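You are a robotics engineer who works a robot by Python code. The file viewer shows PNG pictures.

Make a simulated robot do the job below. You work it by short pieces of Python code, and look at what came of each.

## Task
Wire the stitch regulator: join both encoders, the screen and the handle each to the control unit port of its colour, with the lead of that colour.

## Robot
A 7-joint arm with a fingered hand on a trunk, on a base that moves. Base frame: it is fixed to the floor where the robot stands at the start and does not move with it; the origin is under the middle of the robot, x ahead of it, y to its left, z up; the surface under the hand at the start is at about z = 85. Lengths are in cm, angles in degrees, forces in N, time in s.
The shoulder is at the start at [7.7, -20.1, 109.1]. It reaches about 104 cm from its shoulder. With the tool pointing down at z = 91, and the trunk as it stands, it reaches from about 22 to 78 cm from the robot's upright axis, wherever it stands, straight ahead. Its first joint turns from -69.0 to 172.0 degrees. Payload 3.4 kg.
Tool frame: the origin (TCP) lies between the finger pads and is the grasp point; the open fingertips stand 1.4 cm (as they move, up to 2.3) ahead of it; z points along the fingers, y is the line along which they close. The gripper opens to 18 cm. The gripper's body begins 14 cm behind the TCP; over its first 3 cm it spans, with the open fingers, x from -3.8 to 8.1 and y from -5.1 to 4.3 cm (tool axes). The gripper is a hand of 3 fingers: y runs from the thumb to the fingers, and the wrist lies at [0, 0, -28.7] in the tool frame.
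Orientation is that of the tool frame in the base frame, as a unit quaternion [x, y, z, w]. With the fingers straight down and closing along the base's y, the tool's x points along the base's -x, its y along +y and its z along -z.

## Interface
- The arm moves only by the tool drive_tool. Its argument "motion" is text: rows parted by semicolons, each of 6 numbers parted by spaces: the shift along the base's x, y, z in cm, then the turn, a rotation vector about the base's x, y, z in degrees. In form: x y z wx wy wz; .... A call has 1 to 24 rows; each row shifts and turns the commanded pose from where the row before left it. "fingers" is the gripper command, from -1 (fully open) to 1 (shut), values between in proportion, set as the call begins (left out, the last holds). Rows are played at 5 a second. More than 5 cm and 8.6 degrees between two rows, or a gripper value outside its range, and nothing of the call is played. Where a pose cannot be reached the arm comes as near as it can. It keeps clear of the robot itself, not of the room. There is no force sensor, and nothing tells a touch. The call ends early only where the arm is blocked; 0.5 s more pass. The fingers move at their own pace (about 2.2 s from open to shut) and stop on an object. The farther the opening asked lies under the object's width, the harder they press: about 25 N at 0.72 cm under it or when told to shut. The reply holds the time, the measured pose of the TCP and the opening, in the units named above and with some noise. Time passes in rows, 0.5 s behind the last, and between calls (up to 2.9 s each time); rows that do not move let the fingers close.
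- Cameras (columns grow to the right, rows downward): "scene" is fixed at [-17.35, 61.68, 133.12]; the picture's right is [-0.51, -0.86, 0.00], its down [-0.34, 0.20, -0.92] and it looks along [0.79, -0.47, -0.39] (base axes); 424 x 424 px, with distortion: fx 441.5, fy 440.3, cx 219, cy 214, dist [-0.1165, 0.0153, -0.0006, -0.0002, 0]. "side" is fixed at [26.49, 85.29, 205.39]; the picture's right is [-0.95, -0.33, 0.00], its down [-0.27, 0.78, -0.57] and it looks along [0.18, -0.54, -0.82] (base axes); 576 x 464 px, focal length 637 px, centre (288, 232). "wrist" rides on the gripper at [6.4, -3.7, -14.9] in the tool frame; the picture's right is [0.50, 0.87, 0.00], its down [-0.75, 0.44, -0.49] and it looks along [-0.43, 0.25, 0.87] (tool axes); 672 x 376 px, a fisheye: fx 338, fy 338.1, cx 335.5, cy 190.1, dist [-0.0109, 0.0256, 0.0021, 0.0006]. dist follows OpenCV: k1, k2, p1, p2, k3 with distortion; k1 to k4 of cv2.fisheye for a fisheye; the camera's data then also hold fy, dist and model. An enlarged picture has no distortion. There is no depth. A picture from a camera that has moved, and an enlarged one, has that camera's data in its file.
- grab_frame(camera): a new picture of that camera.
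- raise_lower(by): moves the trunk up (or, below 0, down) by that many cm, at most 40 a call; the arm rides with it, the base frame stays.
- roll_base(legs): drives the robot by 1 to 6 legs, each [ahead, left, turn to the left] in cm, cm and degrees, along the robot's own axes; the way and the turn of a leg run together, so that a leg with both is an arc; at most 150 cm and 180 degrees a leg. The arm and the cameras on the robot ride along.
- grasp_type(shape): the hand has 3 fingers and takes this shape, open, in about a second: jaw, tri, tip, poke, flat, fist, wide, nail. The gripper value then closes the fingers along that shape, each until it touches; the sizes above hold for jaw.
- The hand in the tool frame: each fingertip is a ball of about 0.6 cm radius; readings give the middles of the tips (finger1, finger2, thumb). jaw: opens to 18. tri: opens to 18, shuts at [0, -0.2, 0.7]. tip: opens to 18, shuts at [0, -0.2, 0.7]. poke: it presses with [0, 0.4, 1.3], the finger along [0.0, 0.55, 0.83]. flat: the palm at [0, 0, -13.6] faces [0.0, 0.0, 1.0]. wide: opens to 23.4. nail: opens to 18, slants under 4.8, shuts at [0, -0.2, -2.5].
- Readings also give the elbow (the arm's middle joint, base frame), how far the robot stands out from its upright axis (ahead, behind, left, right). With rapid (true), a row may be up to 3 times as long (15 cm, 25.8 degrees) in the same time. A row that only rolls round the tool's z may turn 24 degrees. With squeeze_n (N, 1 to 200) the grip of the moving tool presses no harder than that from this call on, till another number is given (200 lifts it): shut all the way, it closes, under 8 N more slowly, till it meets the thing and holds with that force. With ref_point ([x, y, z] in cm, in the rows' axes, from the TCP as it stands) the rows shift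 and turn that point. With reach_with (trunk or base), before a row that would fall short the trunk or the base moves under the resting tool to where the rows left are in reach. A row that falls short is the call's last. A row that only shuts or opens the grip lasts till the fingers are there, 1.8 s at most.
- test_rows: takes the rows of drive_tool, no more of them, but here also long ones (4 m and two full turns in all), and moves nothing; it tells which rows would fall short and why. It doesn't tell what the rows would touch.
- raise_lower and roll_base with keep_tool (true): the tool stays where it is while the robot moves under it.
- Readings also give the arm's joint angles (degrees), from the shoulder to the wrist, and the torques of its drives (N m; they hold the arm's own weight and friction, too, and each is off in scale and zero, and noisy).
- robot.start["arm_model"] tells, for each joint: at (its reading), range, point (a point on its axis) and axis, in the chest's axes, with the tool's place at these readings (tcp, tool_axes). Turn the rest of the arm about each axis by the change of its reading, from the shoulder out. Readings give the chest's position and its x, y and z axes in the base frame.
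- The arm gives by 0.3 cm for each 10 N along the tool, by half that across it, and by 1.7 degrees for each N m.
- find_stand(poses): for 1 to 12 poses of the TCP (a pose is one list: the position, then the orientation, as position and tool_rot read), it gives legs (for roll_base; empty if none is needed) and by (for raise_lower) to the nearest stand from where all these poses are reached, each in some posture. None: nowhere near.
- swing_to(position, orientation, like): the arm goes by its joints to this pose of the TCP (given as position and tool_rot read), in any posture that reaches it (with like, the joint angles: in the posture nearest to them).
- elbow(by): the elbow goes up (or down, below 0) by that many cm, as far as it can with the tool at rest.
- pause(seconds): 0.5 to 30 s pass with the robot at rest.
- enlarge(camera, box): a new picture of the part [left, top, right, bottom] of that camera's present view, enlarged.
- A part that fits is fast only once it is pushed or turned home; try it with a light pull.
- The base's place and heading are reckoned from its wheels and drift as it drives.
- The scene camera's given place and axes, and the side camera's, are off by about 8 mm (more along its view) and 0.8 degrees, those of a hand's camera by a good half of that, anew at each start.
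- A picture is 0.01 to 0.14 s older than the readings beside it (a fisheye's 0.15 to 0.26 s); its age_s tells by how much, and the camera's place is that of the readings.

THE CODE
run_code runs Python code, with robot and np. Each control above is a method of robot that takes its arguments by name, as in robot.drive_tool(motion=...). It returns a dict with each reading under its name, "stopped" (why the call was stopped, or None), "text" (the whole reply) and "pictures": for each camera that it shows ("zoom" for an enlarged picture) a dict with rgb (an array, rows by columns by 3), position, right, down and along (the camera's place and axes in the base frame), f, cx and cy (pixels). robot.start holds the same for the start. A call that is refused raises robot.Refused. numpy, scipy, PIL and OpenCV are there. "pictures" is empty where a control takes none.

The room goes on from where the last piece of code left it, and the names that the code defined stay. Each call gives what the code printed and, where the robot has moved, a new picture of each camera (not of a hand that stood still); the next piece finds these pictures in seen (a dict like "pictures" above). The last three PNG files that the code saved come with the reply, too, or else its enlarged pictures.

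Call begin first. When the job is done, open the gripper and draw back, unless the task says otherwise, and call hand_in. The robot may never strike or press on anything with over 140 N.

Request:
begin()

```text
The code runs in /workdir/runs/start0.
t: 0.0
position: [44.26, 4.02, 118.95]
tool_rot: [0.0, 1.0, 0.001, 0.0]
finger_gap: 18.0
shape: jaw
fingertips: [[8.31, 4.85, 0.78], [-8.28, 4.81, 0.69], [0.0, -9.66, 0.68]]
joint angles: [135.8, 14.8, -78.0, 77.7, -58.8, 115.1, 163.6]
joint torques: [22.0, 2.33, 7.51, -2.05, 0.3, 0.12, -0.27]
elbow: [38.58, -26.77, 130.92]
trunk travel left (down, up): [-20.0, 34.2]
robot x, y, heading: [0.21, -0.22, -0.1]
stands out: [55.5, 25.6, 23.9, 35.0]
chest position: [6.25, -0.24, 109.28]
chest axes: [[0.9808, 0.0005, -0.195], [0.0, 1.0, 0.0024], [0.195, -0.0023, 0.9808]]
at 0 s; pictures: scene, wrist, side
```

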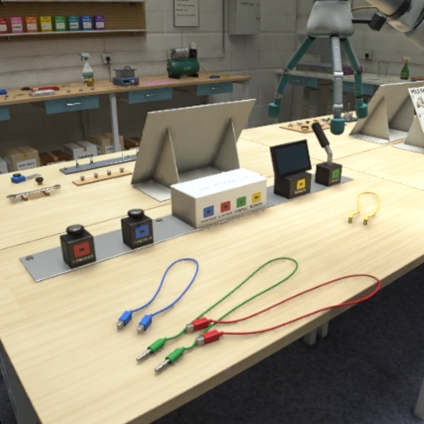

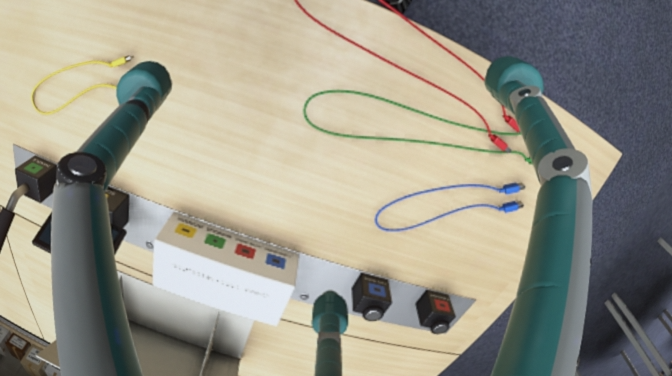

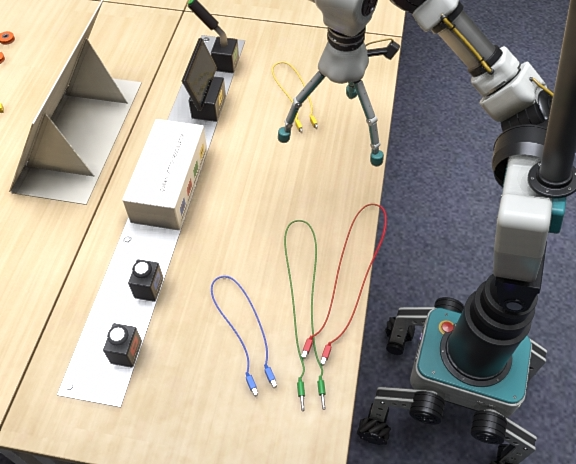

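```python
import json
print(robot.start.keys())
for k,v in robot.start.items():
    if k not in('pictures',): print(k,v)
for k,p in robot.start['pictures'].items():
    print(k,{a:b for a,b in p.items() if a!='rgb'})
from PIL import Image
def sv(p,n,s=1):
    im=Image.fromarray(p['rgb'] if isinstance(p,dict) else p)
    if s!=1: im=im.resize((int(im.width*s),int(im.height*s)),Image.LANCZOS)
    im.save(n)
r=robot.enlarge(camera='scene',box=[165,160,275,240]); sv(r['pictures']['zoom'],'a.png'); print(r['text'])
r=robot.enlarge(camera='scene',box=[100,280,240,390]); sv(r['pictures']['zoom'],'b.png')
r=robot.enlarge(camera='side',box=[230,320,350,420]); sv(r['pictures']['zoom'],'c.png')
```

```text
dict_keys(['stopped', 'text', 't', 'position', 'tool_rot', 'finger_gap', 'shape', 'fingertips', 'joint angles', 'joint torques', 'elbow', 'trunk travel left (down, up)', 'robot x, y, heading', 'stands out', 'chest position', 'chest axes', 'pictures', 'arm_model'])
stopped None
text t: 0.0
position: [44.26, 4.02, 118.95]
tool_rot: [0.0, 1.0, 0.001, 0.0]
finger_gap: 18.0
shape: jaw
fingertips: [[8.31, 4.85, 0.78], [-8.28, 4.81, 0.69], [0.0, -9.66, 0.68]]
joint angles: [135.8, 14.8, -78.0, 77.7, -58.8, 115.1, 163.6]
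joint torques: [22.0, 2.33, 7.51, -2.05, 0.3, 0.12, -0.27]
elbow: [38.58, -26.77, 130.92]
trunk travel left (down, up): [-20.0, 34.2]
robot x, y, heading: [0.21, -0.22, -0.1]
stands out: [55.5, 25.6, 23.9, 35.0]
chest position: [6.25, -0.24, 109.28]
chest axes: [[0.9808, 0.0005, -0.195], [0.0, 1.0, 0.0024], [0.195, -0.0023, 0.9808]]
t 0.0
position [44.26, 4.02, 118.95]
tool_rot [0.0, 1.0, 0.001, 0.0]
finger_gap 18.0
shape jaw
fingertips [[8.31, 4.85, 0.78], [-8.28, 4.81, 0.69], [0.0, -9.66, 0.68]]
joint angles [135.8, 14.8, -78.0, 77.7, -58.8, 115.1, 163.6]
joint torques [22.0, 2.33, 7.51, -2.05, 0.3, 0.12, -0.27]
elbow [38.58, -26.77, 130.92]
trunk travel left (down, up) [-20.0, 34.2]
robot x, y, heading [0.21, -0.22, -0.1]
stands out [55.5, 25.6, 23.9, 35.0]
chest position [6.25, -0.24, 109.28]
chest axes [[0.9808, 0.0005, -0.195], [0.0, 1.0, 0.0024], [0.195, -0.0023, 0.9808]]
arm_model {'at': [135.77, 14.81, -77.96, 77.68, -58.82, 115.13, 163.63], 'range': [[-66.0, 170.0], [-23.0, 147.0], [-147.0, 147.0], [2.0, 144.0], [-164.0, 164.0], [-115.0, 115.0], [-172.0, 172.0]], 'point': [[1.54, -12.35, 0.03], [1.54, -19.84, 0.04], [9.29, -22.78, 8.08], [27.45, -26.59, 27.86], [31.44, -18.14, 35.1], [29.22, 4.75, 45.03], [30.31, 4.73, 39.64]], 'axis': [[-0.0005, -1.0, 0.0023], [0.7194, -0.0019, -0.6946], [0.6714, -0.2543, 0.6961], [-0.7407, -0.1998, 0.6414], [0.1667, 0.8702, 0.4636], [-0.9403, 0.2819, -0.1909], [0.1979, -0.0037, -0.9802]], 'slides': [False, False, False, False, False, False, False], 'tcp': [34.91, 4.64, 16.88], 'tool_axes': [[-0.9802, 0.0, -0.1979], [0.0007, 1.0, -0.0036], [0.1979, -0.0037, -0.9802]]}
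scene {'position': array([-17.35,  61.68, 133.12]), 'right': array([-0.5092, -0.8606,  0.    ]), 'down': array([-0.3374,  0.1997, -0.9199]), 'along': array([ 0.7917, -0.4685, -0.3921]), 'f': 441.5, 'cx': 219.0, 'cy': 214.0, 'fy': 440.3, 'dist': array([-0.1165,  0.0153, -0.0006, -0.0002,  0.    ]), 'model': 'radial', 'age_s': 0.108}
wrist {'position': array([ 37.88,   0.43, 133.73]), 'right': array([-0.4987,  0.8667,  0.0031]), 'down': array([0.7551, 0.4327, 0.4925]), 'along': array([ 0.4255,  0.248 , -0.8704]), 'f': 338.0, 'cx': 335.5, 'cy': 190.1, 'fy': 338.1, 'dist': array([-0.0109,  0.0256,  0.0021,  0.0006]), 'model': 'fisheye', 'age_s': 0.197}
side {'position': array([ 26.49,  85.29, 205.39]), 'right': array([-0.9455, -0.3256,  0.    ]), 'down': array([-0.2683,  0.7791, -0.5666]), 'along': array([ 0.1845, -0.5357, -0.824 ]), 'f': 637.4, 'cx': 288.0, 'cy': 232.0, 'age_s': 0.122}
3.84 times; it has an f, cx and cy of its own
at 0 s; pictures: a.png, b.png, c.png
```

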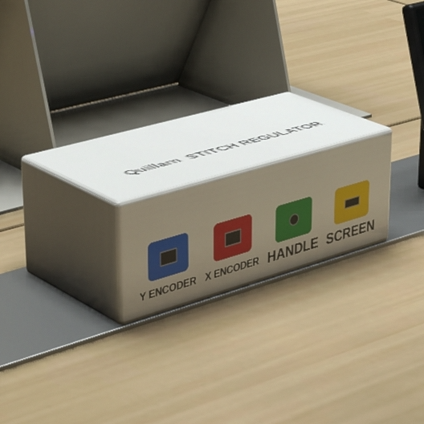

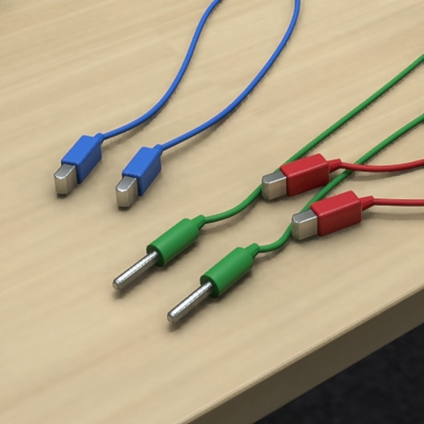

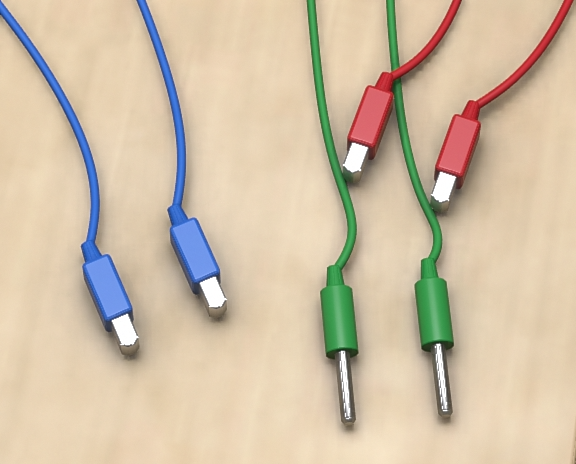

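```python
r=robot.enlarge(camera='scene',box=[50,195,160,285]); sv(r['pictures']['zoom'],'a.png',1.5); print(r['text'], {a:b for a,b in r['pictures']['zoom'].items() if a!='rgb'})
r=robot.enlarge(camera='scene',box=[265,115,390,235]); sv(r['pictures']['zoom'],'b.png',2)
r=robot.enlarge(camera='side',box=[250,55,346,140]); sv(r['pictures']['zoom'],'c.png')
```

```text
3.74 times; it has an f, cx and cy of its own {'position': array([-17.35,  61.68, 133.12]), 'right': array([-0.5092, -0.8606,  0.    ]), 'down': array([-0.3374,  0.1997, -0.9199]), 'along': array([ 0.7917, -0.4685, -0.3921]), 'f': 1651.0, 'cx': 645.0, 'cy': 112.1, 'age_s': 0.108}
at 0 s; pictures: a.png, b.png, c.png
```

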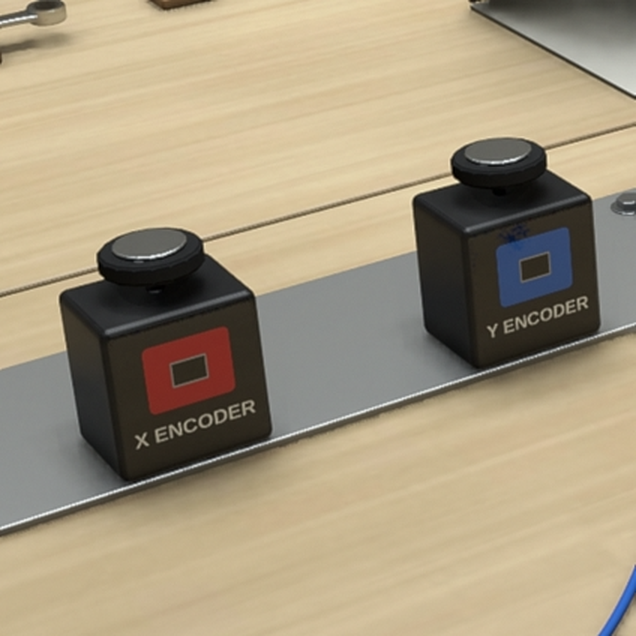

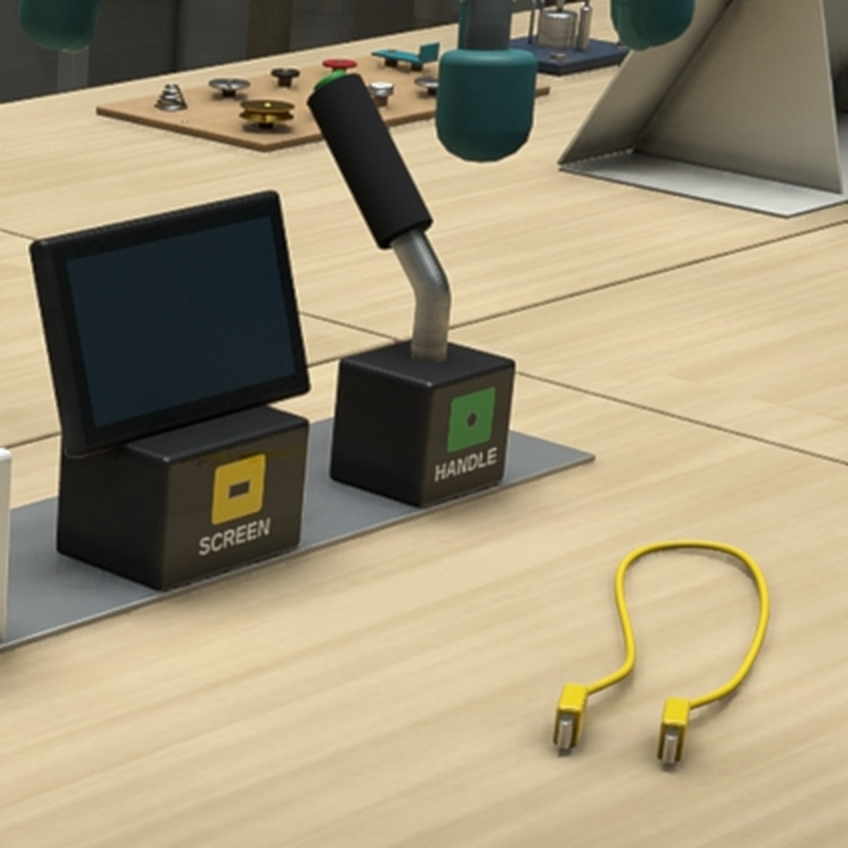

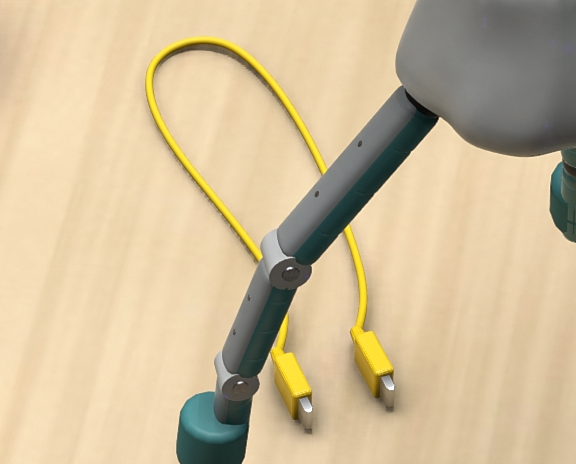

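```python
import cv2
from scipy.spatial.transform import Rotation as Rot
from scipy.optimize import least_squares
np.set_printoptions(precision=2,suppress=True,linewidth=150)
def camR(p): return np.array([p['right'],p['down'],p['along']]).T
def norm_pt(p,uv):
    uv=np.array(uv,float).reshape(-1,1,2)
    K=np.array([[p['f'],0,p['cx']],[0,p.get('fy',p['f']),p['cy']],[0,0,1]])
    m=p.get('model')
    if m=='fisheye': x=cv2.fisheye.undistortPoints(uv,K,np.array(p['dist'],float))
    elif m=='radial': x=cv2.undistortPoints(uv,K,np.array(p['dist'],float))
    else: x=(uv-[p['cx'],p['cy']])/p['f']
    return x.reshape(-1,2)
def ray(p,uv):
    x=norm_pt(p,uv)[0]; d=camR(p)@np.array([x[0],x[1],1]); return np.array(p['position'],float),d/np.linalg.norm(d)
def onz(p,uv,z):
    o,d=ray(p,uv); return o+d*(z-o[2])/d[2]
def proj(p,X):
    X=np.array(X,float).reshape(-1,3); c=(X-p['position'])@camR(p)
    K=np.array([[p['f'],0,p['cx']],[0,p.get('fy',p['f']),p['cy']],[0,0,1]])
    m=p.get('model')
    if m=='fisheye': u=cv2.fisheye.projectPoints(c.reshape(-1,1,3),np.zeros(3),np.zeros(3),K,np.array(p['dist'],float))[0]
    elif m=='radial': u=cv2.projectPoints(c,np.zeros(3),np.zeros(3),K,np.array(p['dist'],float))[0]
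    else: u=c[:,:2]/c[:,2:]*p['f']+[p['cx'],p['cy']]
    return u.reshape(-1,2)
def tri(rs):
    A=np.zeros((3,3));b=np.zeros(3)
    for o,d in rs:
        M=np.eye(3)-np.outer(d,d);A+=M;b+=M@o
    X=np.linalg.solve(A,b)
    return X,[round(float(np.linalg.norm(np.cross(X-o,d))),2) for o,d in rs]
P=robot.start['pictures']
sc,sd,wr=P['scene'],P['side'],P['wrist']
for n,a,b,c in [('blueport',(208,211),(180,207),(276,261)),('redport',(225,206),(186,189),(245,251)),('greenport',(241,202),(193,172),(215,241)),('yelport',(256,198),(199,156),(186,230)),
  ('encX',(82,249),(135,350),(442,306)),('encY',(142,231),(157,283),(376,293)),('handle',(335,174),(236,57),(33,168))]:
    print(n,tri([ray(sc,a),ray(sd,b),ray(wr,c)]),tri([ray(sc,a),ray(wr,c)]))
for n,a,b,c in [('b1',(125,317),(251,381),(510,207)),('b2',(146,321),(270,373),(511,188)),('r1',(201,324),(307,343),(499,142))]:
    print(n,tri([ray(sc,a),ray(sd,b),ray(wr,c)]))
for n,uv in [('g1',(301,387)),('g2',(321,385)),('r2',(326,350)),('y1',(298,123)),('y2',(313,120)),('edge1',(350,440)),('edge2',(400,60)),('edgeL',(0,452)),('plate',(60,398)),('plate',(121,405)),('plate',(243,42))]:
    print(n,onz(sd,uv,85.5))
```

```text
blueport (array([77.57, 10.49, 88.5 ]), [1.44, 0.76, 0.85]) (array([76.15, 10.51, 89.29]), [0.98, 0.98])
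redport (array([78.6 ,  4.79, 88.22]), [1.56, 0.85, 0.83]) (array([76.97,  4.87, 89.25]), [1.0, 1.0])
greenport (array([79.41, -0.83, 87.98]), [1.66, 0.85, 0.91]) (array([77.83, -0.68, 89.06]), [1.13, 1.13])
yelport (array([80.32, -6.47, 87.63]), [1.75, 0.98, 0.9]) (array([78.63, -6.23, 88.87]), [1.17, 1.17])
encX (array([71.89, 45.25, 88.87]), [1.27, 0.7, 0.91]) (array([71.4 , 44.68, 89.36]), [0.98, 0.98])
encY (array([74.34, 30.21, 88.92]), [1.42, 0.58, 1.16]) (array([73.86, 29.85, 89.38]), [1.23, 1.23])
handle (array([ 85.55, -43.06,  87.51]), [1.57, 0.63, 1.13]) (array([ 84.92, -42.8 ,  88.04]), [1.32, 1.32])
b1 (array([48.2 , 43.43, 85.43]), [0.89, 0.45, 0.68])
b2 (array([45.19, 40.61, 85.41]), [0.9, 0.49, 0.67])
r1 (array([40.03, 32.29, 85.24]), [1.08, 0.78, 0.8])
g1 [38.95 41.3  85.5 ]
g2 [35.38 39.64 85.5 ]
r2 [36.62 32.26 85.5 ]
y1 [ 62.03 -25.85  85.5 ]
y2 [ 58.69 -28.13  85.5 ]
edge1 [27.08 48.08 85.5 ]
edge2 [ 42.7  -58.19  85.5 ]
edgeL [87.53 71.22 85.5 ]
plate [82.37 58.6  85.5 ]
plate [70.56 55.99 85.5 ]
plate [ 87.11 -51.04  85.5 ]
at 0 s; pictures: none, as the robot has not moved
```

```python
Z='0 0 0 0 0 0'
for sh in ['jaw','tip','nail']:
    r=robot.grasp_type(shape=sh)
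    print(sh,r['fingertips'],r['finger_gap'])
    for g in [0,0.5,0.7,0.8,0.9,1.0]:
        r=robot.drive_tool(motion=Z,fingers=g)
        print(g,r['fingertips'],r['finger_gap'],r['t'])
        if g==0.8:
            sv(robot.enlarge(camera='scene',box=[270,0,400,160])['pictures']['zoom'],sh+'.png',1.5)
print(r['text'])
```

```text
jaw [[8.31, 4.85, 0.78], [-8.28, 4.81, 0.69], [0.0, -9.66, 0.68]] 18.0
0 [[4.33, 2.48, 0.82], [-4.38, 2.52, 0.77], [0.0, -5.12, 0.75]] 9.03 3.8
0.5 [[2.51, 1.34, 0.69], [-2.5, 1.39, 0.66], [0.01, -2.79, 0.72]] 4.52 5.1
0.7 [[1.62, 0.98, 0.75], [-1.72, 1.03, 0.75], [-0.04, -1.86, 0.64]] 2.85 6.5
0.8 [[1.32, 0.81, 0.74], [-1.34, 0.78, 0.72], [0.01, -1.55, 0.64]] 1.8 7.6
0.9 [[0.67, 0.37, 0.64], [-0.7, 0.44, 0.65], [-0.05, -0.96, 0.58]] 0.95 8.8
1.0 [[0.39, 0.25, 0.69], [-0.38, 0.26, 0.75], [0.03, -0.42, 0.58]] 0.01 9.8
tip [[7.88, 4.49, 0.88], [-7.81, 4.53, 0.89], [-0.01, -9.26, 0.87]] 17.92
0 [[4.3, 2.61, 0.61], [-4.42, 2.56, 0.68], [0.0, -5.2, 0.69]] 9.02 12.5
0.5 [[2.5, 1.39, 0.76], [-2.48, 1.44, 0.64], [-0.05, -2.74, 0.61]] 4.44 14.1
0.7 [[1.7, 0.92, 0.7], [-1.69, 0.87, 0.67], [-0.08, -1.98, 0.82]] 2.43 15.4
0.8 [[1.32, 0.71, 0.69], [-1.31, 0.72, 0.76], [0.02, -1.52, 0.69]] 1.71 16.4
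0.9 [[0.56, 0.29, 0.63], [-0.58, 0.28, 0.55], [0.01, -0.87, 0.66]] 0.99 17.1
1.0 [[0.41, 0.24, 0.72], [-0.38, 0.3, 0.69], [0.02, -0.31, 0.64]] 0.0 18.1
nail [[8.05, 4.62, 0.88], [-8.12, 4.55, 0.91], [-0.01, -9.26, 0.76]] 17.86
0 [[4.38, 2.53, 0.68], [-4.3, 2.7, 0.75], [-0.01, -5.04, 0.74]] 8.92 21.1
0.5 [[2.45, 1.54, -2.48], [-2.6, 1.54, -2.49], [-0.02, -2.88, -2.55]] 4.45 23.1
0.7 [[1.6, 1.02, -2.47], [-1.51, 1.01, -2.43], [-0.06, -1.96, -2.51]] 2.57 24.2
0.8 [[1.32, 0.64, -2.55], [-1.29, 0.74, -2.49], [0.04, -1.44, -2.48]] 1.75 25.2
0.9 [[0.87, 0.53, -2.42], [-0.96, 0.49, -2.52], [0.04, -1.15, -2.56]] 1.0 26.2
1.0 [[0.42, 0.3, -2.6], [-0.36, 0.24, -2.56], [-0.02, -0.34, -2.7]] 0.02 27.2
t: 27.2
position: [44.13, 4.22, 119.04]
tool_rot: [0.0, 1.0, 0.001, 0.0]
finger_gap: 0.02
shape: nail
fingertips: [[0.42, 0.3, -2.6], [-0.36, 0.24, -2.56], [-0.02, -0.34, -2.7]]
joint angles: [135.9, 14.7, -77.9, 77.6, -58.7, 115.2, 163.8]
joint torques: [22.03, 2.04, 7.53, -2.01, 0.27, 0.12, -0.27]
elbow: [38.58, -27.01, 131.59]
joints allow a turn about the tool's z of: [10.0, -330.0]
trunk travel left (down, up): [-20.0, 34.2]
robot x, y, heading: [0.21, -0.22, -0.1]
stands out: [55.4, 25.6, 23.9, 34.9]
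chest position: [6.25, -0.24, 109.28]
chest axes: [[0.9808, 0.0005, -0.195], [0.0, 1.0, 0.0024], [0.195, -0.0023, 0.9808]]
at 27 s; pictures: scene, wrist, side, jaw.png, tip.png, nail.png
```

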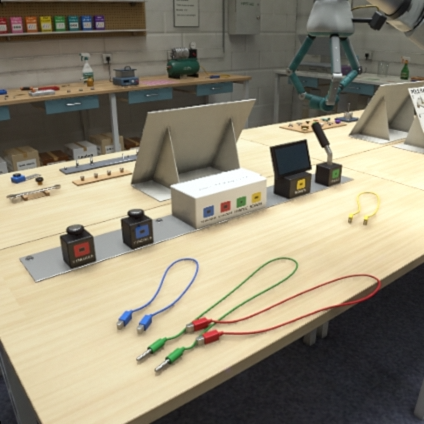

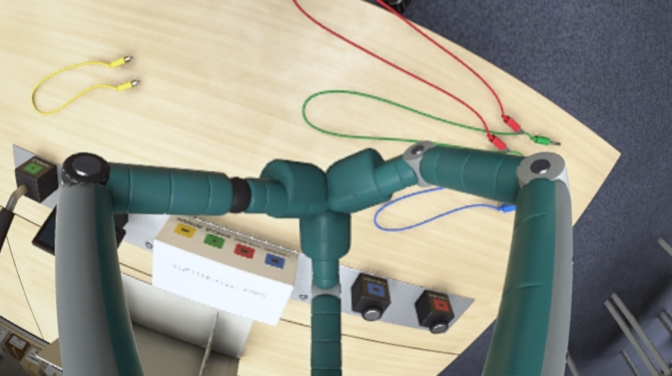

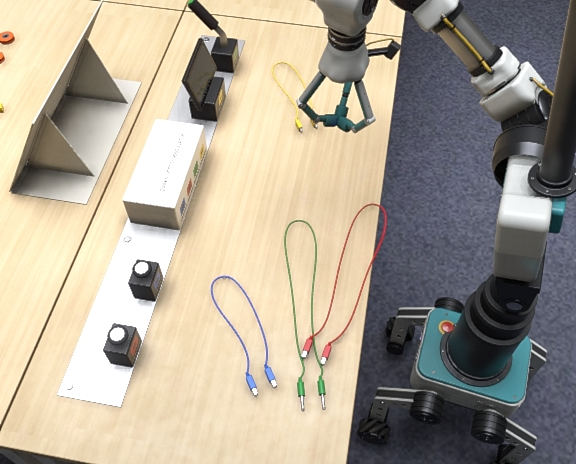

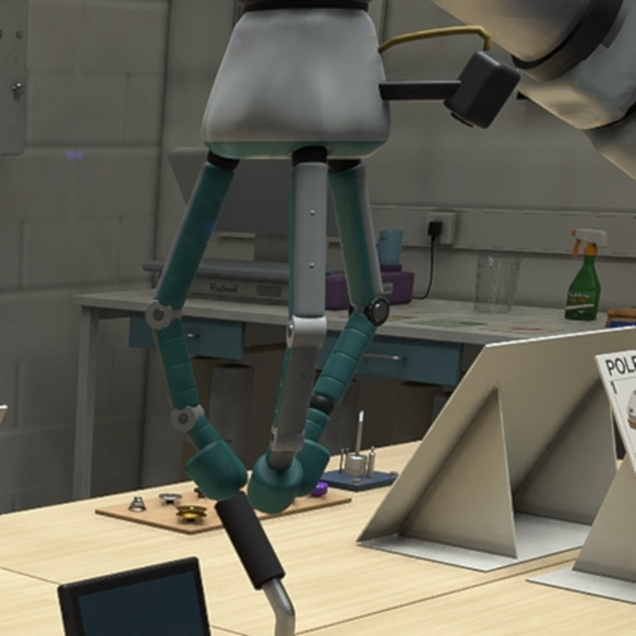

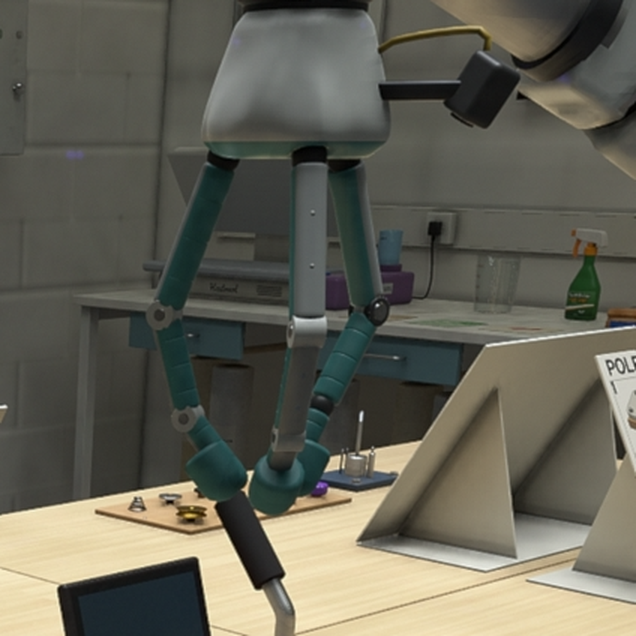

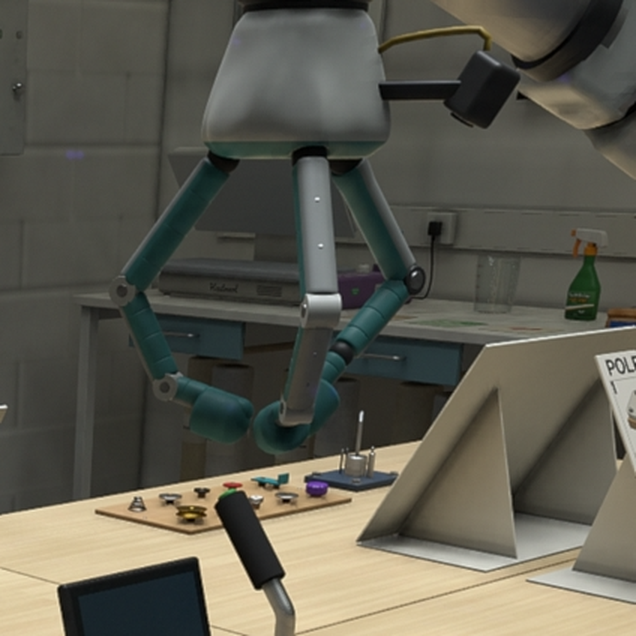

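```python
import time
LAST={}
def upd(r):
    if 'position' in r:
        LAST.update({k:v for k,v in r.items() if k!='pictures'})
    return r
def pose(r=None):
    r=r or LAST
    return np.array(r['position'],float),Rot.from_quat(r['tool_rot'])
def st(r=None):
    r=r or LAST
    print('t',r['t'],'pos',r['position'],'q',r['tool_rot'],'gap',r['finger_gap'],'J',r['joint angles'],'stopped',r['stopped'])
def rows_to(p0,R0,p1,R1,step=4.0,astep=7.5):
    dp=np.array(p1,float)-p0; rv=(R1*R0.inv()).as_rotvec(degrees=True)
    n=max(1,int(np.ceil(np.linalg.norm(dp)/step)),int(np.ceil(np.linalg.norm(rv)/astep)))
    return [np.r_[dp/n,rv/n]]*n
def txt(rows): return '; '.join(' '.join('%.4f'%v for v in row) for row in rows)
def drive(rows,**kw):
    for i in range(0,len(rows),24):
        r=upd(robot.drive_tool(motion=txt(rows[i:i+24]),**kw))
        if r['stopped']: print('STOPPED',r['stopped']); break
    return r
def goto(p,R=None,step=4.0,astep=7.5,**kw):
    p0,R0=pose()
    return drive(rows_to(p0,R0,p,R if R is not None else R0,step,astep),**kw)
def testto(p,R):
    p0,R0=pose()
    return robot.test_rows(motion=txt(rows_to(p0,R0,p,R,400,400)))['text']
RD=Rot.from_quat([0,1,0,0])
def Rz(a): return Rot.from_euler('z',a,degrees=True)
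def Ry(a): return Rot.from_euler('y',a,degrees=True)
def Rx(a): return Rot.from_euler('x',a,degrees=True)
upd(robot.grasp_type(shape='jaw')); upd(robot.drive_tool(motion=Z,fingers=-1)); st()
for a in [0,30,60,90,-30]:
    print(a,testto([42,38,100],Rz(a)*RD))
print(robot.find_stand(poses=[[75,10,89,0,1,0,0],[71,45,89,0,1,0,0],[42,38,86,0,1,0,0]])['text'])
```

```text
t 28.6 pos [44.13, 4.21, 119.04] q [0.0, 1.0, 0.001, 0.0] gap 17.99 J [135.9, 14.7, -77.9, 77.6, -58.7, 115.2, 163.8] stopped None
0 would fall short: row 1 (row 1: joint 2 at its end (1 is at the shoulder); short by 5.5 cm and 0.0 degrees; no clear posture reaches the last pose from here; it does with the base 7.1 cm ahead and 7.1 to the left; it does with the tool turned by [11.0, 11.0, 0.0] degrees about the base axes; with reach_with the robot looks for a place from which the rows are in reach)
fingertips at the last pose, as now bent (base frame): [[33.6, 42.8, 99.2], [50.2, 42.8, 99.2], [41.9, 28.3, 99.3]]
30 would fall short: row 1 (row 1: joint 2 at its end (1 is at the shoulder); short by 5.5 cm and 4.0 degrees; no clear posture reaches the last pose from here; it does with the base 7.1 cm ahead and 7.1 to the left; it does with the tool turned by [13.0, 8.0, 0.0] degrees about the base axes; with reach_with the robot looks for a place from which the rows are in reach)
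fingertips at the last pose, as now bent (base frame): [[32.3, 38.0, 99.2], [46.7, 46.3, 99.2], [46.8, 29.6, 99.3]]
60 would fall short: row 1 (row 1: joint 2 at its end (1 is at the shoulder); short by 5.5 cm and 9.0 degrees; no clear posture reaches the last pose from here; it does with the base 7.1 cm ahead and 7.1 to the left; it does with the tool turned by [14.0, 4.0, 0.0] degrees about the base axes; with reach_with the robot looks for a place from which the rows are in reach)
fingertips at the last pose, as now bent (base frame): [[33.6, 33.2, 99.2], [41.9, 47.6, 99.2], [50.3, 33.1, 99.3]]
90 would fall short: row 1 (row 1: joint 2 at its end (1 is at the shoulder); short by 5.5 cm and 13.0 degrees; no clear posture reaches the last pose from here; it does with the base 7.1 cm ahead and 7.1 to the left; it does with the tool turned by [11.0, 11.0, 0.0] degrees about the base axes; with reach_with the robot looks for a place from which the rows are in reach)
fingertips at the last pose, as now bent (base frame): [[37.1, 29.7, 99.2], [37.1, 46.3, 99.2], [51.6, 38.0, 99.3]]
-30 would fall short: row 1 (row 1: joint 2, 7 at its end (1 is at the shoulder); short by 8.0 cm and 6.0 degrees; no clear posture reaches the last pose from here; it does with the base 7.1 cm ahead and 7.1 to the left; it does with the tool turned by [14.0, 4.0, 0.0] degrees about the base axes; with reach_with the robot looks for a place from which the rows are in reach)
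fingertips at the last pose, as now bent (base frame): [[37.1, 46.3, 99.2], [51.5, 38.0, 99.2], [37.1, 29.6, 99.3]]
legs: [[15.0, 30.0, 0.0]]
by: 0.0
at 29 s; pictures: scene, wrist, side
```

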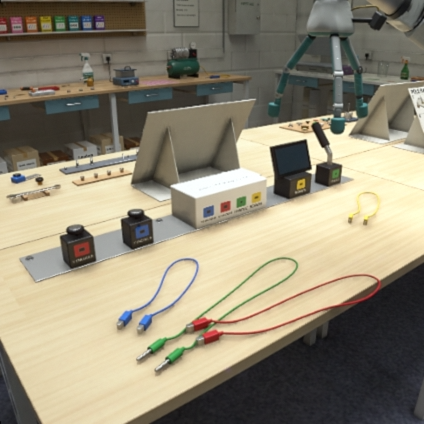

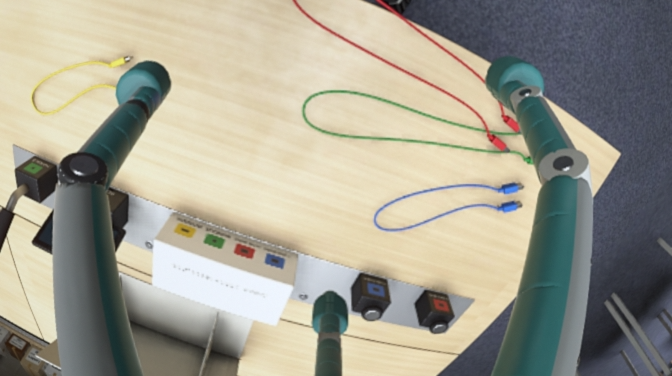

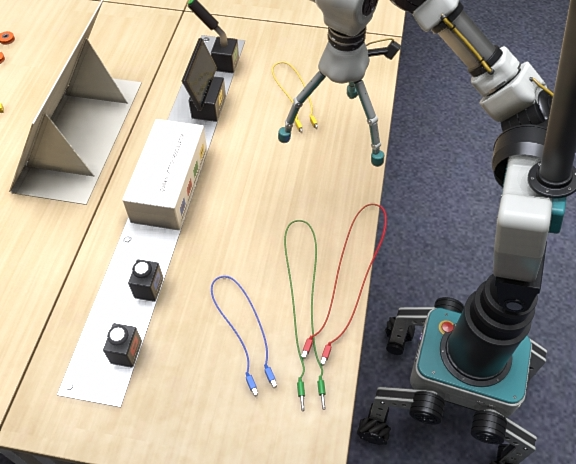

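```python
r=upd(robot.raise_lower(by=15,keep_tool=True)); print(r['text'])
print(testto([60,-26,95],RD))
print(testto([60,-26,95],Rz(30)*RD))
```

```text
t: 31.2
position: [44.1, 4.19, 118.91]
tool_rot: [0.0, 1.0, 0.001, 0.0]
finger_gap: 17.99
shape: jaw
fingertips: [[8.32, 4.77, 0.62], [-8.34, 4.79, 0.68], [-0.04, -9.68, 0.71]]
joint angles: [116.4, 19.1, -86.6, 89.3, -66.9, 101.2, 163.1]
joint torques: [23.68, 1.81, 9.05, -1.09, 0.35, 0.08, -0.26]
elbow: [37.17, -29.81, 139.71]
trunk travel left (down, up): [-35.0, 19.2]
robot x, y, heading: [0.21, -0.22, -0.1]
stands out: [55.1, 25.6, 23.9, 36.9]
chest position: [1.42, -0.25, 124.08]
chest axes: [[0.9992, 0.0001, -0.0405], [0.0, 1.0, 0.0025], [0.0405, -0.0025, 0.9992]]
every row is in reach
fingertips at the last pose, as now bent (base frame): [[51.7, -21.2, 94.4], [68.3, -21.2, 94.4], [60.0, -35.7, 94.4]]
every row is in reach
fingertips at the last pose, as now bent (base frame): [[50.4, -26.0, 94.4], [64.7, -17.7, 94.4], [64.8, -34.4, 94.4]]
at 31 s; pictures: scene, wrist, side
```

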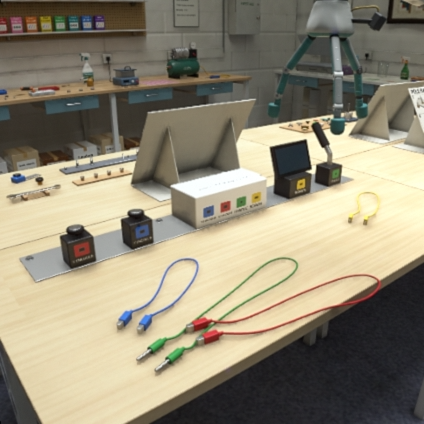

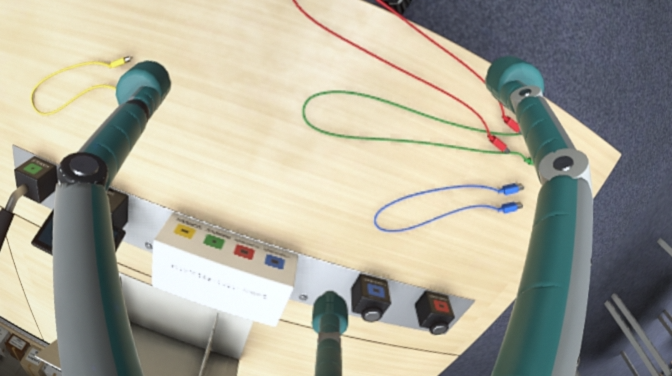

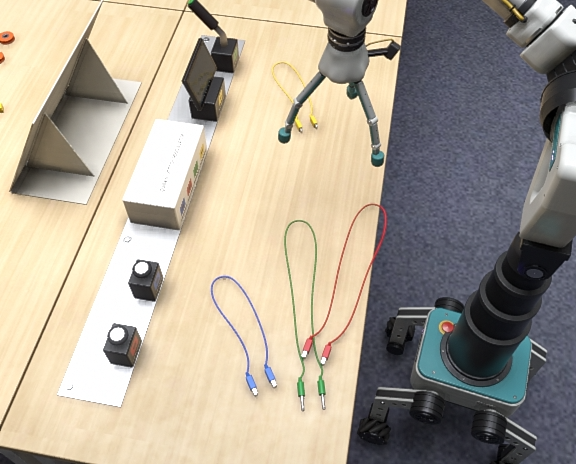

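```python
VIEWS=[]
def snap(cam='wrist',tag=None):
    r=robot.grab_frame(camera=cam); p=r['pictures'][cam]
    if cam=='wrist':
        p['tcp']=np.array(LAST['position']);p['q']=np.array(LAST['tool_rot']);p['tag']=tag
        VIEWS.append(p)
    return p
def zoom(cam,X,half=28,name=None,s=1,p=None):
    p=p or robot.grab_frame(camera=cam)['pictures'][cam]
    u=proj(p,X)[0]; H,W=p['rgb'].shape[:2]
    hx=half*W/H; hy=half
    cx=np.clip(u[0],hx,W-hx);cy=np.clip(u[1],hy,H-hy)
    z=robot.enlarge(camera=cam,box=[int(cx-hx),int(cy-hy),int(cx+hx),int(cy+hy)])['pictures']['zoom']
    if name: sv(z,name,s)
    return z
r=goto([60,-26,96],RD); st()
upd(robot.pause(seconds=0.5))
p=snap()
z=zoom('wrist',[60.4,-27,85.5],40,'a.png',1.5)
print({a:b for a,b in z.items() if a!='rgb'},z['rgb'].shape)
print({a:b for a,b in p.items() if a!='rgb'})
```

```text
t 34.6 pos [59.97, -25.91, 96.08] q [0.0, 1.0, 0.001, 0.0] gap 17.99 J [98.7, 48.1, -99.1, 79.7, -85.1, 86.8, 121.1] stopped None
{'position': array([ 53.66, -29.57, 111.  ]), 'right': array([-0.5 ,  0.87,  0.  ]), 'down': array([0.75, 0.43, 0.49]), 'along': array([ 0.42,  0.25, -0.87]), 'f': 1487.8, 'cx': 413.3, 'cy': 717.1, 'age_s': 0.167} (672, 672, 3)
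{'position': array([ 53.66, -29.57, 111.  ]), 'right': array([-0.5 ,  0.87,  0.  ]), 'down': array([0.75, 0.43, 0.49]), 'along': array([ 0.42,  0.25, -0.87]), 'f': 338.0, 'cx': 335.5, 'cy': 190.1, 'fy': 338.1, 'dist': array([-0.01,  0.03,  0.  ,  0.  ]), 'model': 'fisheye', 'age_s': 0.167, 'tcp': array([ 59.98, -25.91,  96.09]), 'q': array([0., 1., 0., 0.]), 'tag': None}
at 35 s; pictures: scene, wrist, side, a.png
```

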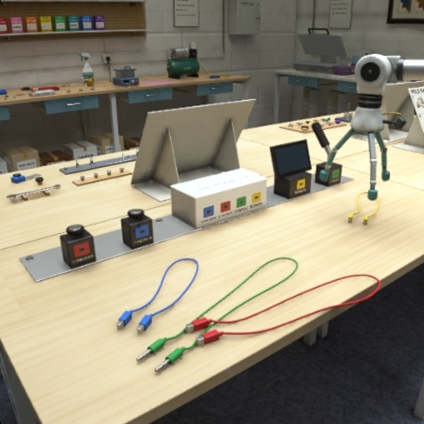

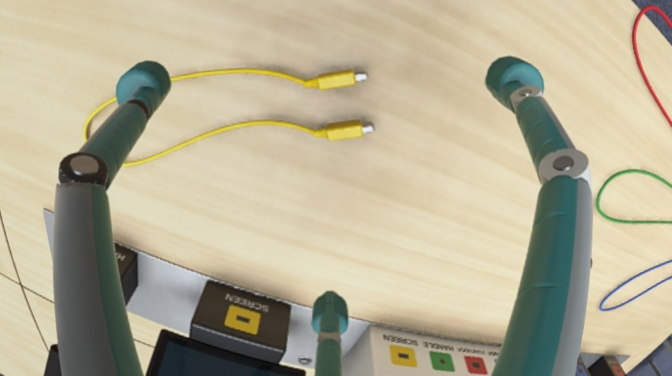

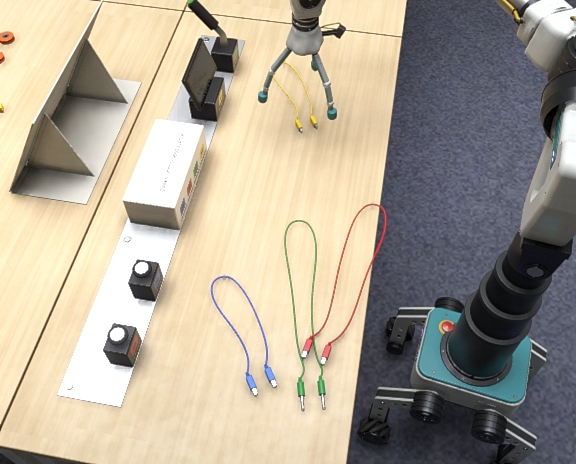

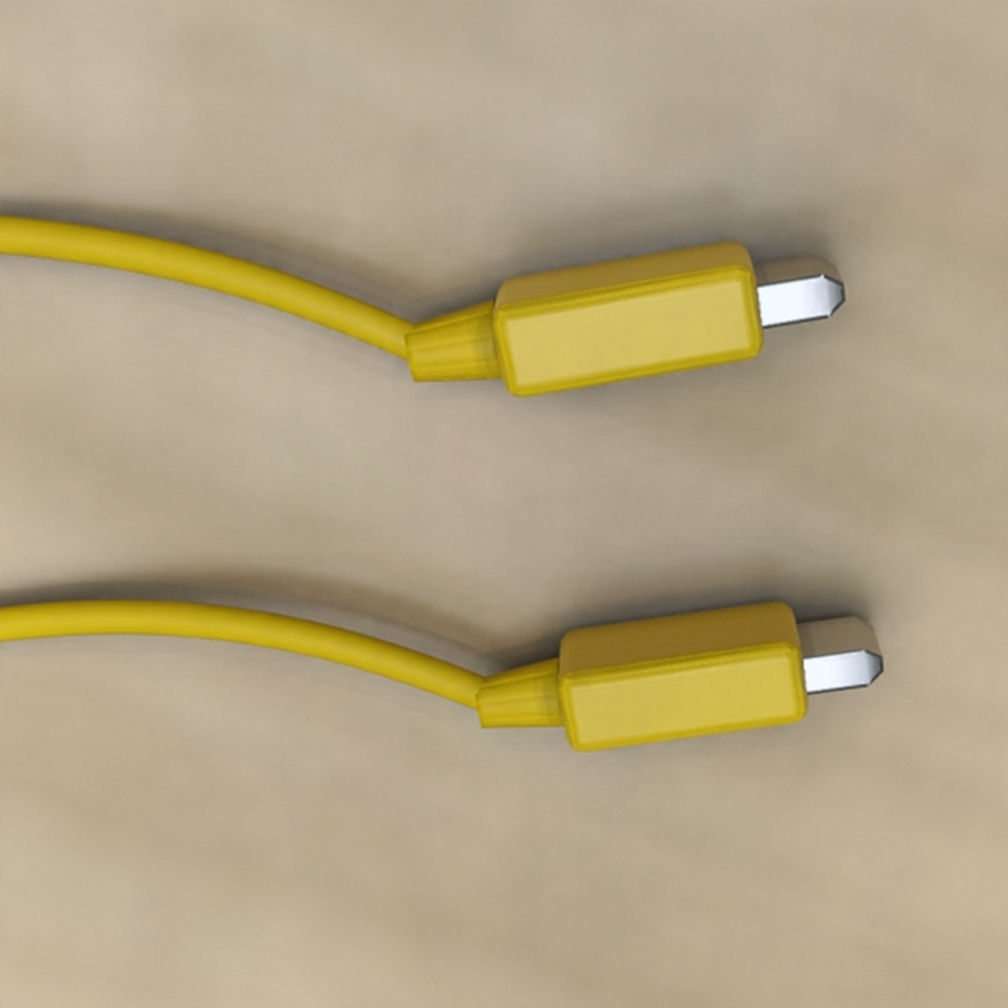

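```python
def tipsW(r=None):
    r=r or LAST
    p,R=pose(r); return p+R.apply(np.array(r['fingertips']))
def draw(z,pts,rad=None,col=(255,0,0),im=None):
    im=z['rgb'].copy() if im is None else im
    for X in np.array(pts).reshape(-1,3):
        u=proj(z,X)[0]; d=(X-z['position'])@z['along']
        if not np.all(np.abs(u)<1e4): continue
        cv2.drawMarker(im,(int(round(u[0])),int(round(u[1]))),col,cv2.MARKER_CROSS,8,1)
        if rad: cv2.circle(im,(int(round(u[0])),int(round(u[1]))),int(rad*z['f']/d),col,1)
    return im
upd(robot.drive_tool(motion=Z,fingers=0.8)); upd(robot.pause(seconds=0.5))
T=tipsW(); print(LAST['fingertips'])
z=zoom('wrist',T.mean(0),90); sv(draw(z,T,0.6),'a.png',1.3)
z=zoom('scene',T.mean(0)+[0,0,5],35); sv(draw(z,T,0.6),'b.png',2)
z=zoom('side',T.mean(0)+[0,0,5],38); sv(draw(z,T,0.6),'c.png',1.5)
```

```text
[[1.43, 0.78, 0.64], [-1.24, 0.83, 0.7], [-0.05, -1.47, 0.77]]
at 39 s; pictures: scene, wrist, side, a.png, b.png, c.png
```

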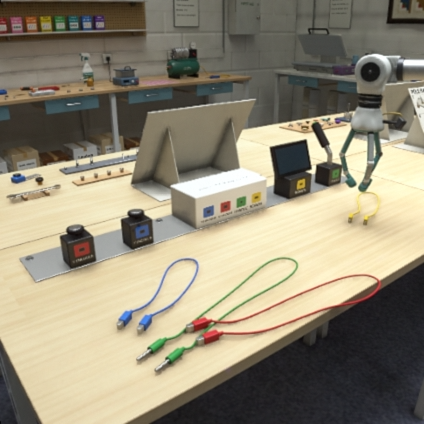

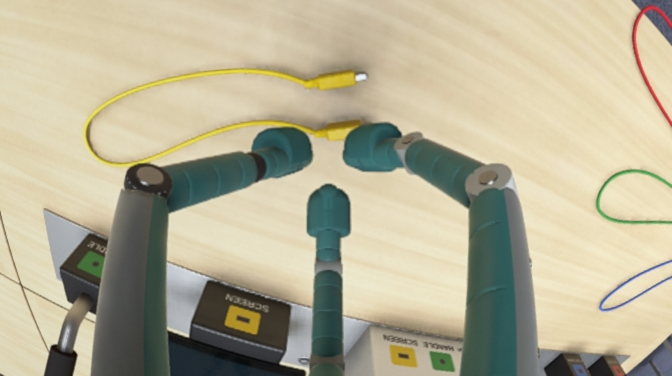

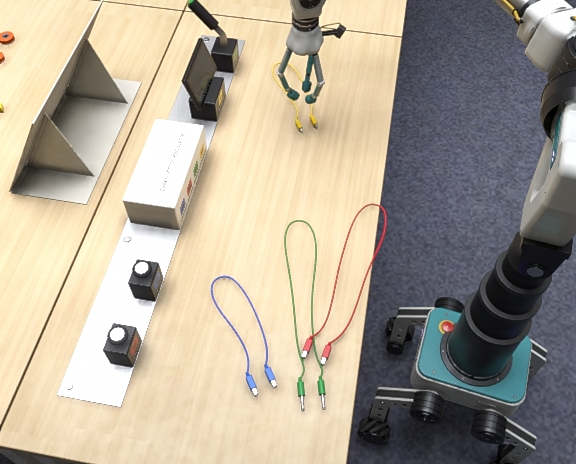

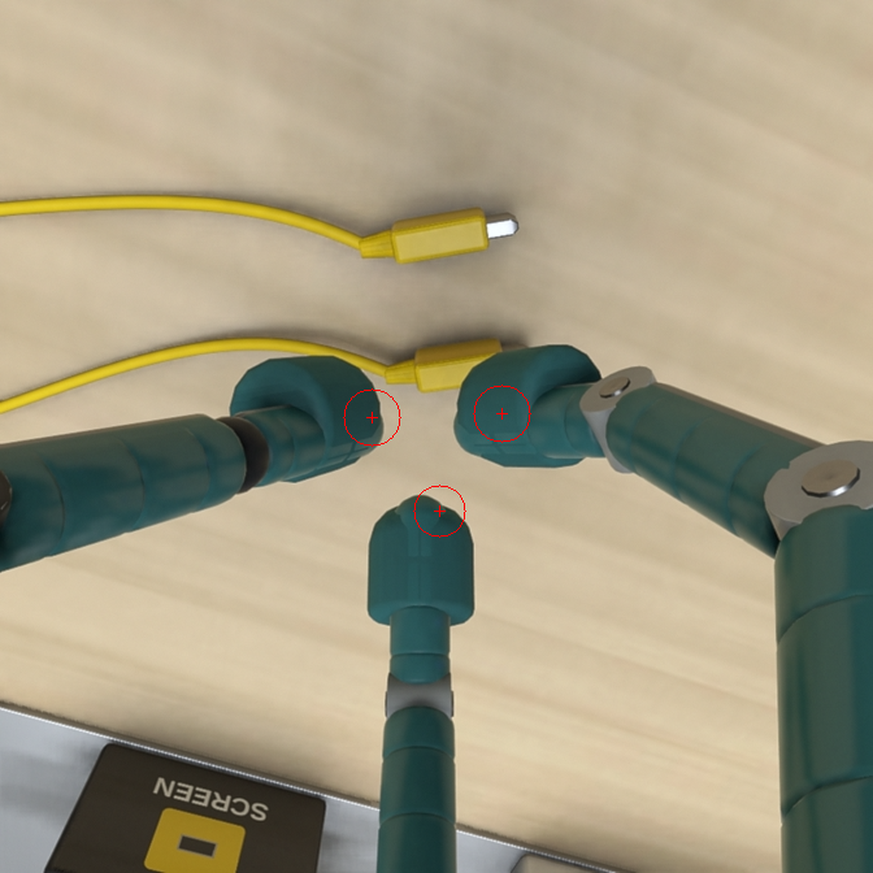

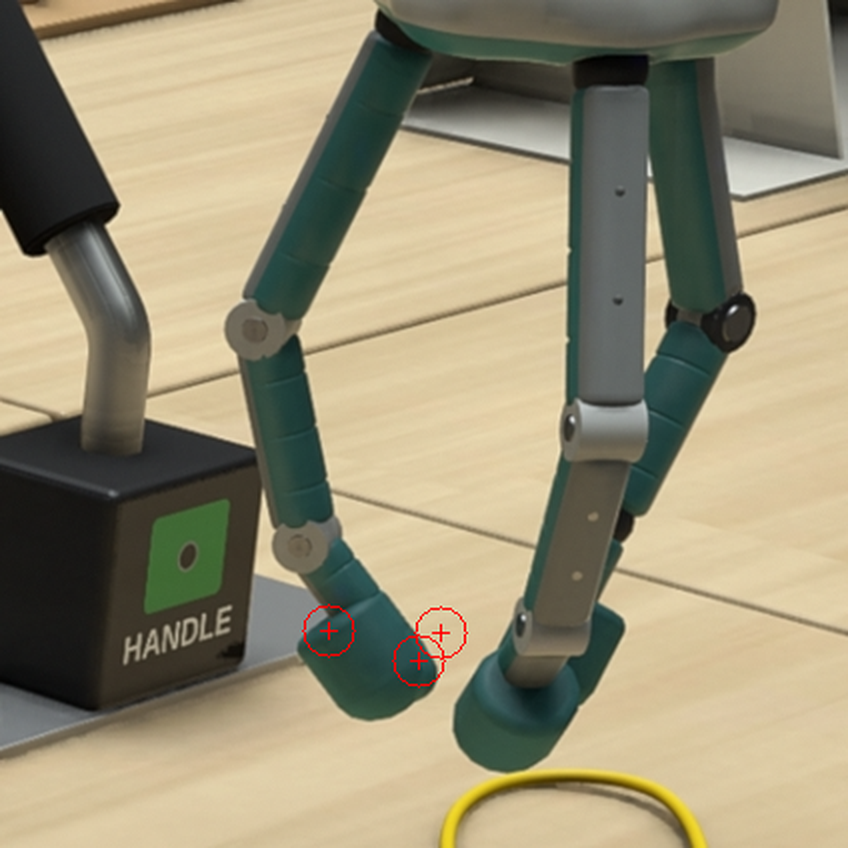

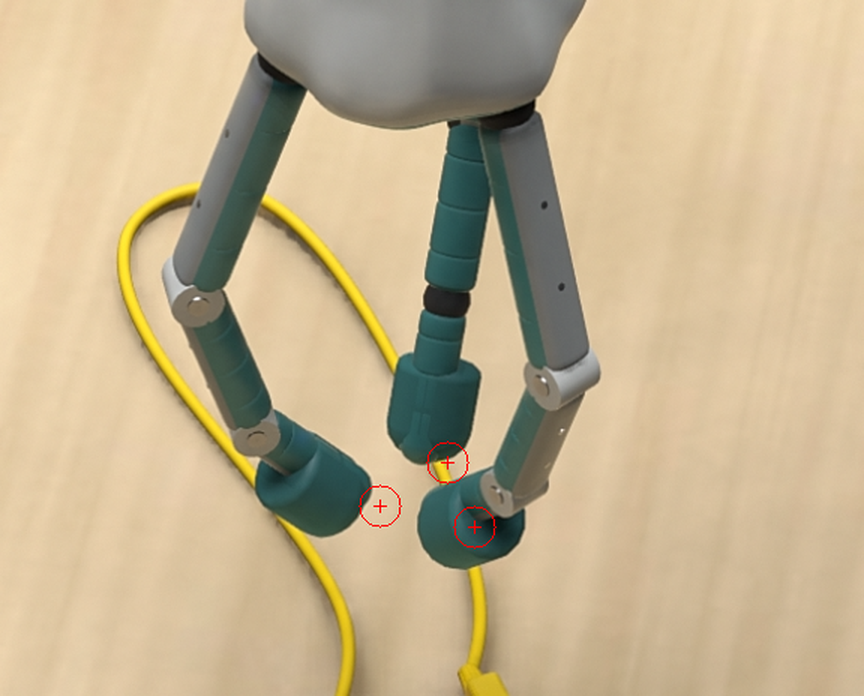

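```python
def toolR(az,el,roll=0):
    # tool z points at azimuth az, el degrees below the horizontal; roll 0 = thumb up; roll about tool z
    z=np.array([np.cos(np.radians(az))*np.cos(np.radians(el)),np.sin(np.radians(az))*np.cos(np.radians(el)),-np.sin(np.radians(el))])
    x=np.array([np.sin(np.radians(az)),-np.cos(np.radians(az)),0]); y=np.cross(z,x)
    return Rot.from_matrix(np.array([x,y,z]).T)*Rz(roll)
upd(robot.drive_tool(motion=Z,fingers=0.0))
goto([58,-8,102],Rz(45)*RD); st()
for a in [(8,60,0),(8,40,0),(8,20,0),(8,20,-90),(8,20,90)]:
    print(a,testto([68,0,96],toolR(*a)))
```

```text
t 41.7 pos [57.99, -7.91, 102.06] q [-0.384, 0.924, -0.001, 0.0] gap 8.94 J [102.8, 30.7, -95.8, 81.1, -81.3, 91.1, 95.0] stopped None
(8, 60, 0) every row is in reach
fingertips at the last pose, as now bent (base frame): [[66.8, -4.7, 94.0], [65.6, 4.0, 94.0], [72.8, 0.5, 97.9]]
(8, 40, 0) every row is in reach
fingertips at the last pose, as now bent (base frame): [[67.6, -4.6, 93.5], [66.3, 4.1, 93.5], [71.8, 0.4, 99.4]]
(8, 20, 0) every row is in reach
fingertips at the last pose, as now bent (base frame): [[68.5, -4.5, 93.2], [67.2, 4.2, 93.3], [70.4, 0.2, 100.5]]
(8, 20, -90) every row is in reach
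fingertips at the last pose, as now bent (base frame): [[70.6, -2.4, 99.8], [67.6, -2.8, 91.6], [68.0, 5.0, 95.7]]
(8, 20, 90) would fall short: row 1 (row 1: joint 5, 7 at its end (1 is at the shoulder); short by 1.2 cm and 7.0 degrees; another posture of the arm reaches the last pose; with reach_with the robot looks for a place from which the rows are in reach)
fingertips at the last pose, as now bent (base frame): [[66.9, 2.4, 91.6], [69.8, 2.7, 99.8], [69.4, -5.1, 95.7]]
at 42 s; pictures: scene, wrist, side
```

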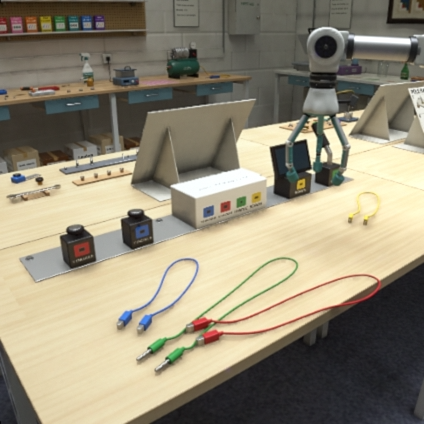

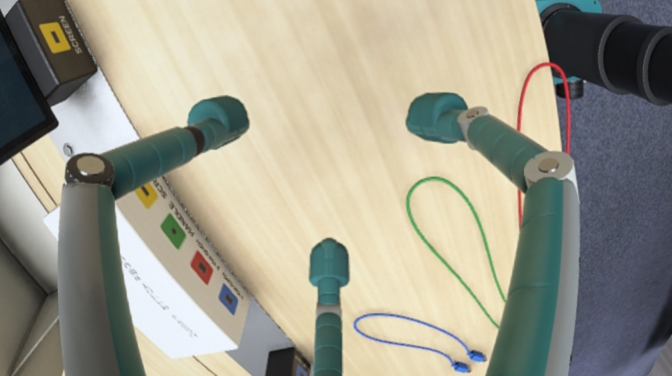

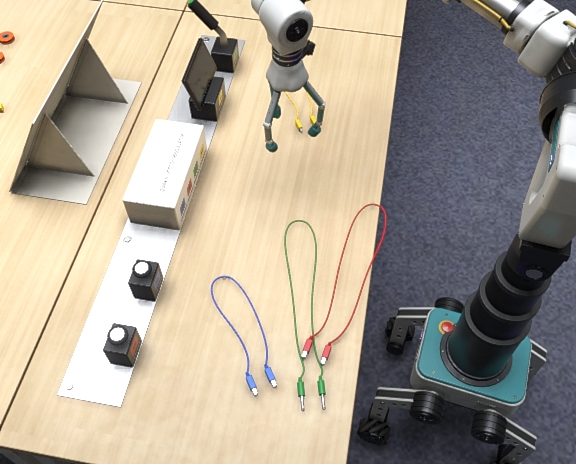

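```python
goto([66,0,98],toolR(8,45)); st()
goto([68,0,95],toolR(8,25)); st()
upd(robot.pause(seconds=0.5))
p=snap()
z=zoom('wrist',[78,-0.7,89],60,'a.png',1.4)
```

```text
t 44.3 pos [65.89, -0.09, 97.9] q [0.697, -0.607, 0.248, -0.29] gap 8.94 J [105.6, 28.5, -105.7, 105.5, -127.0, 64.8, 81.8] stopped None
t 45.6 pos [68.12, -0.03, 95.01] q [0.637, -0.553, 0.354, -0.405] gap 8.94 J [95.8, 26.9, -110.4, 112.5, -163.7, 71.8, 102.2] stopped None
at 46 s; pictures: scene, wrist, side, a.png
```

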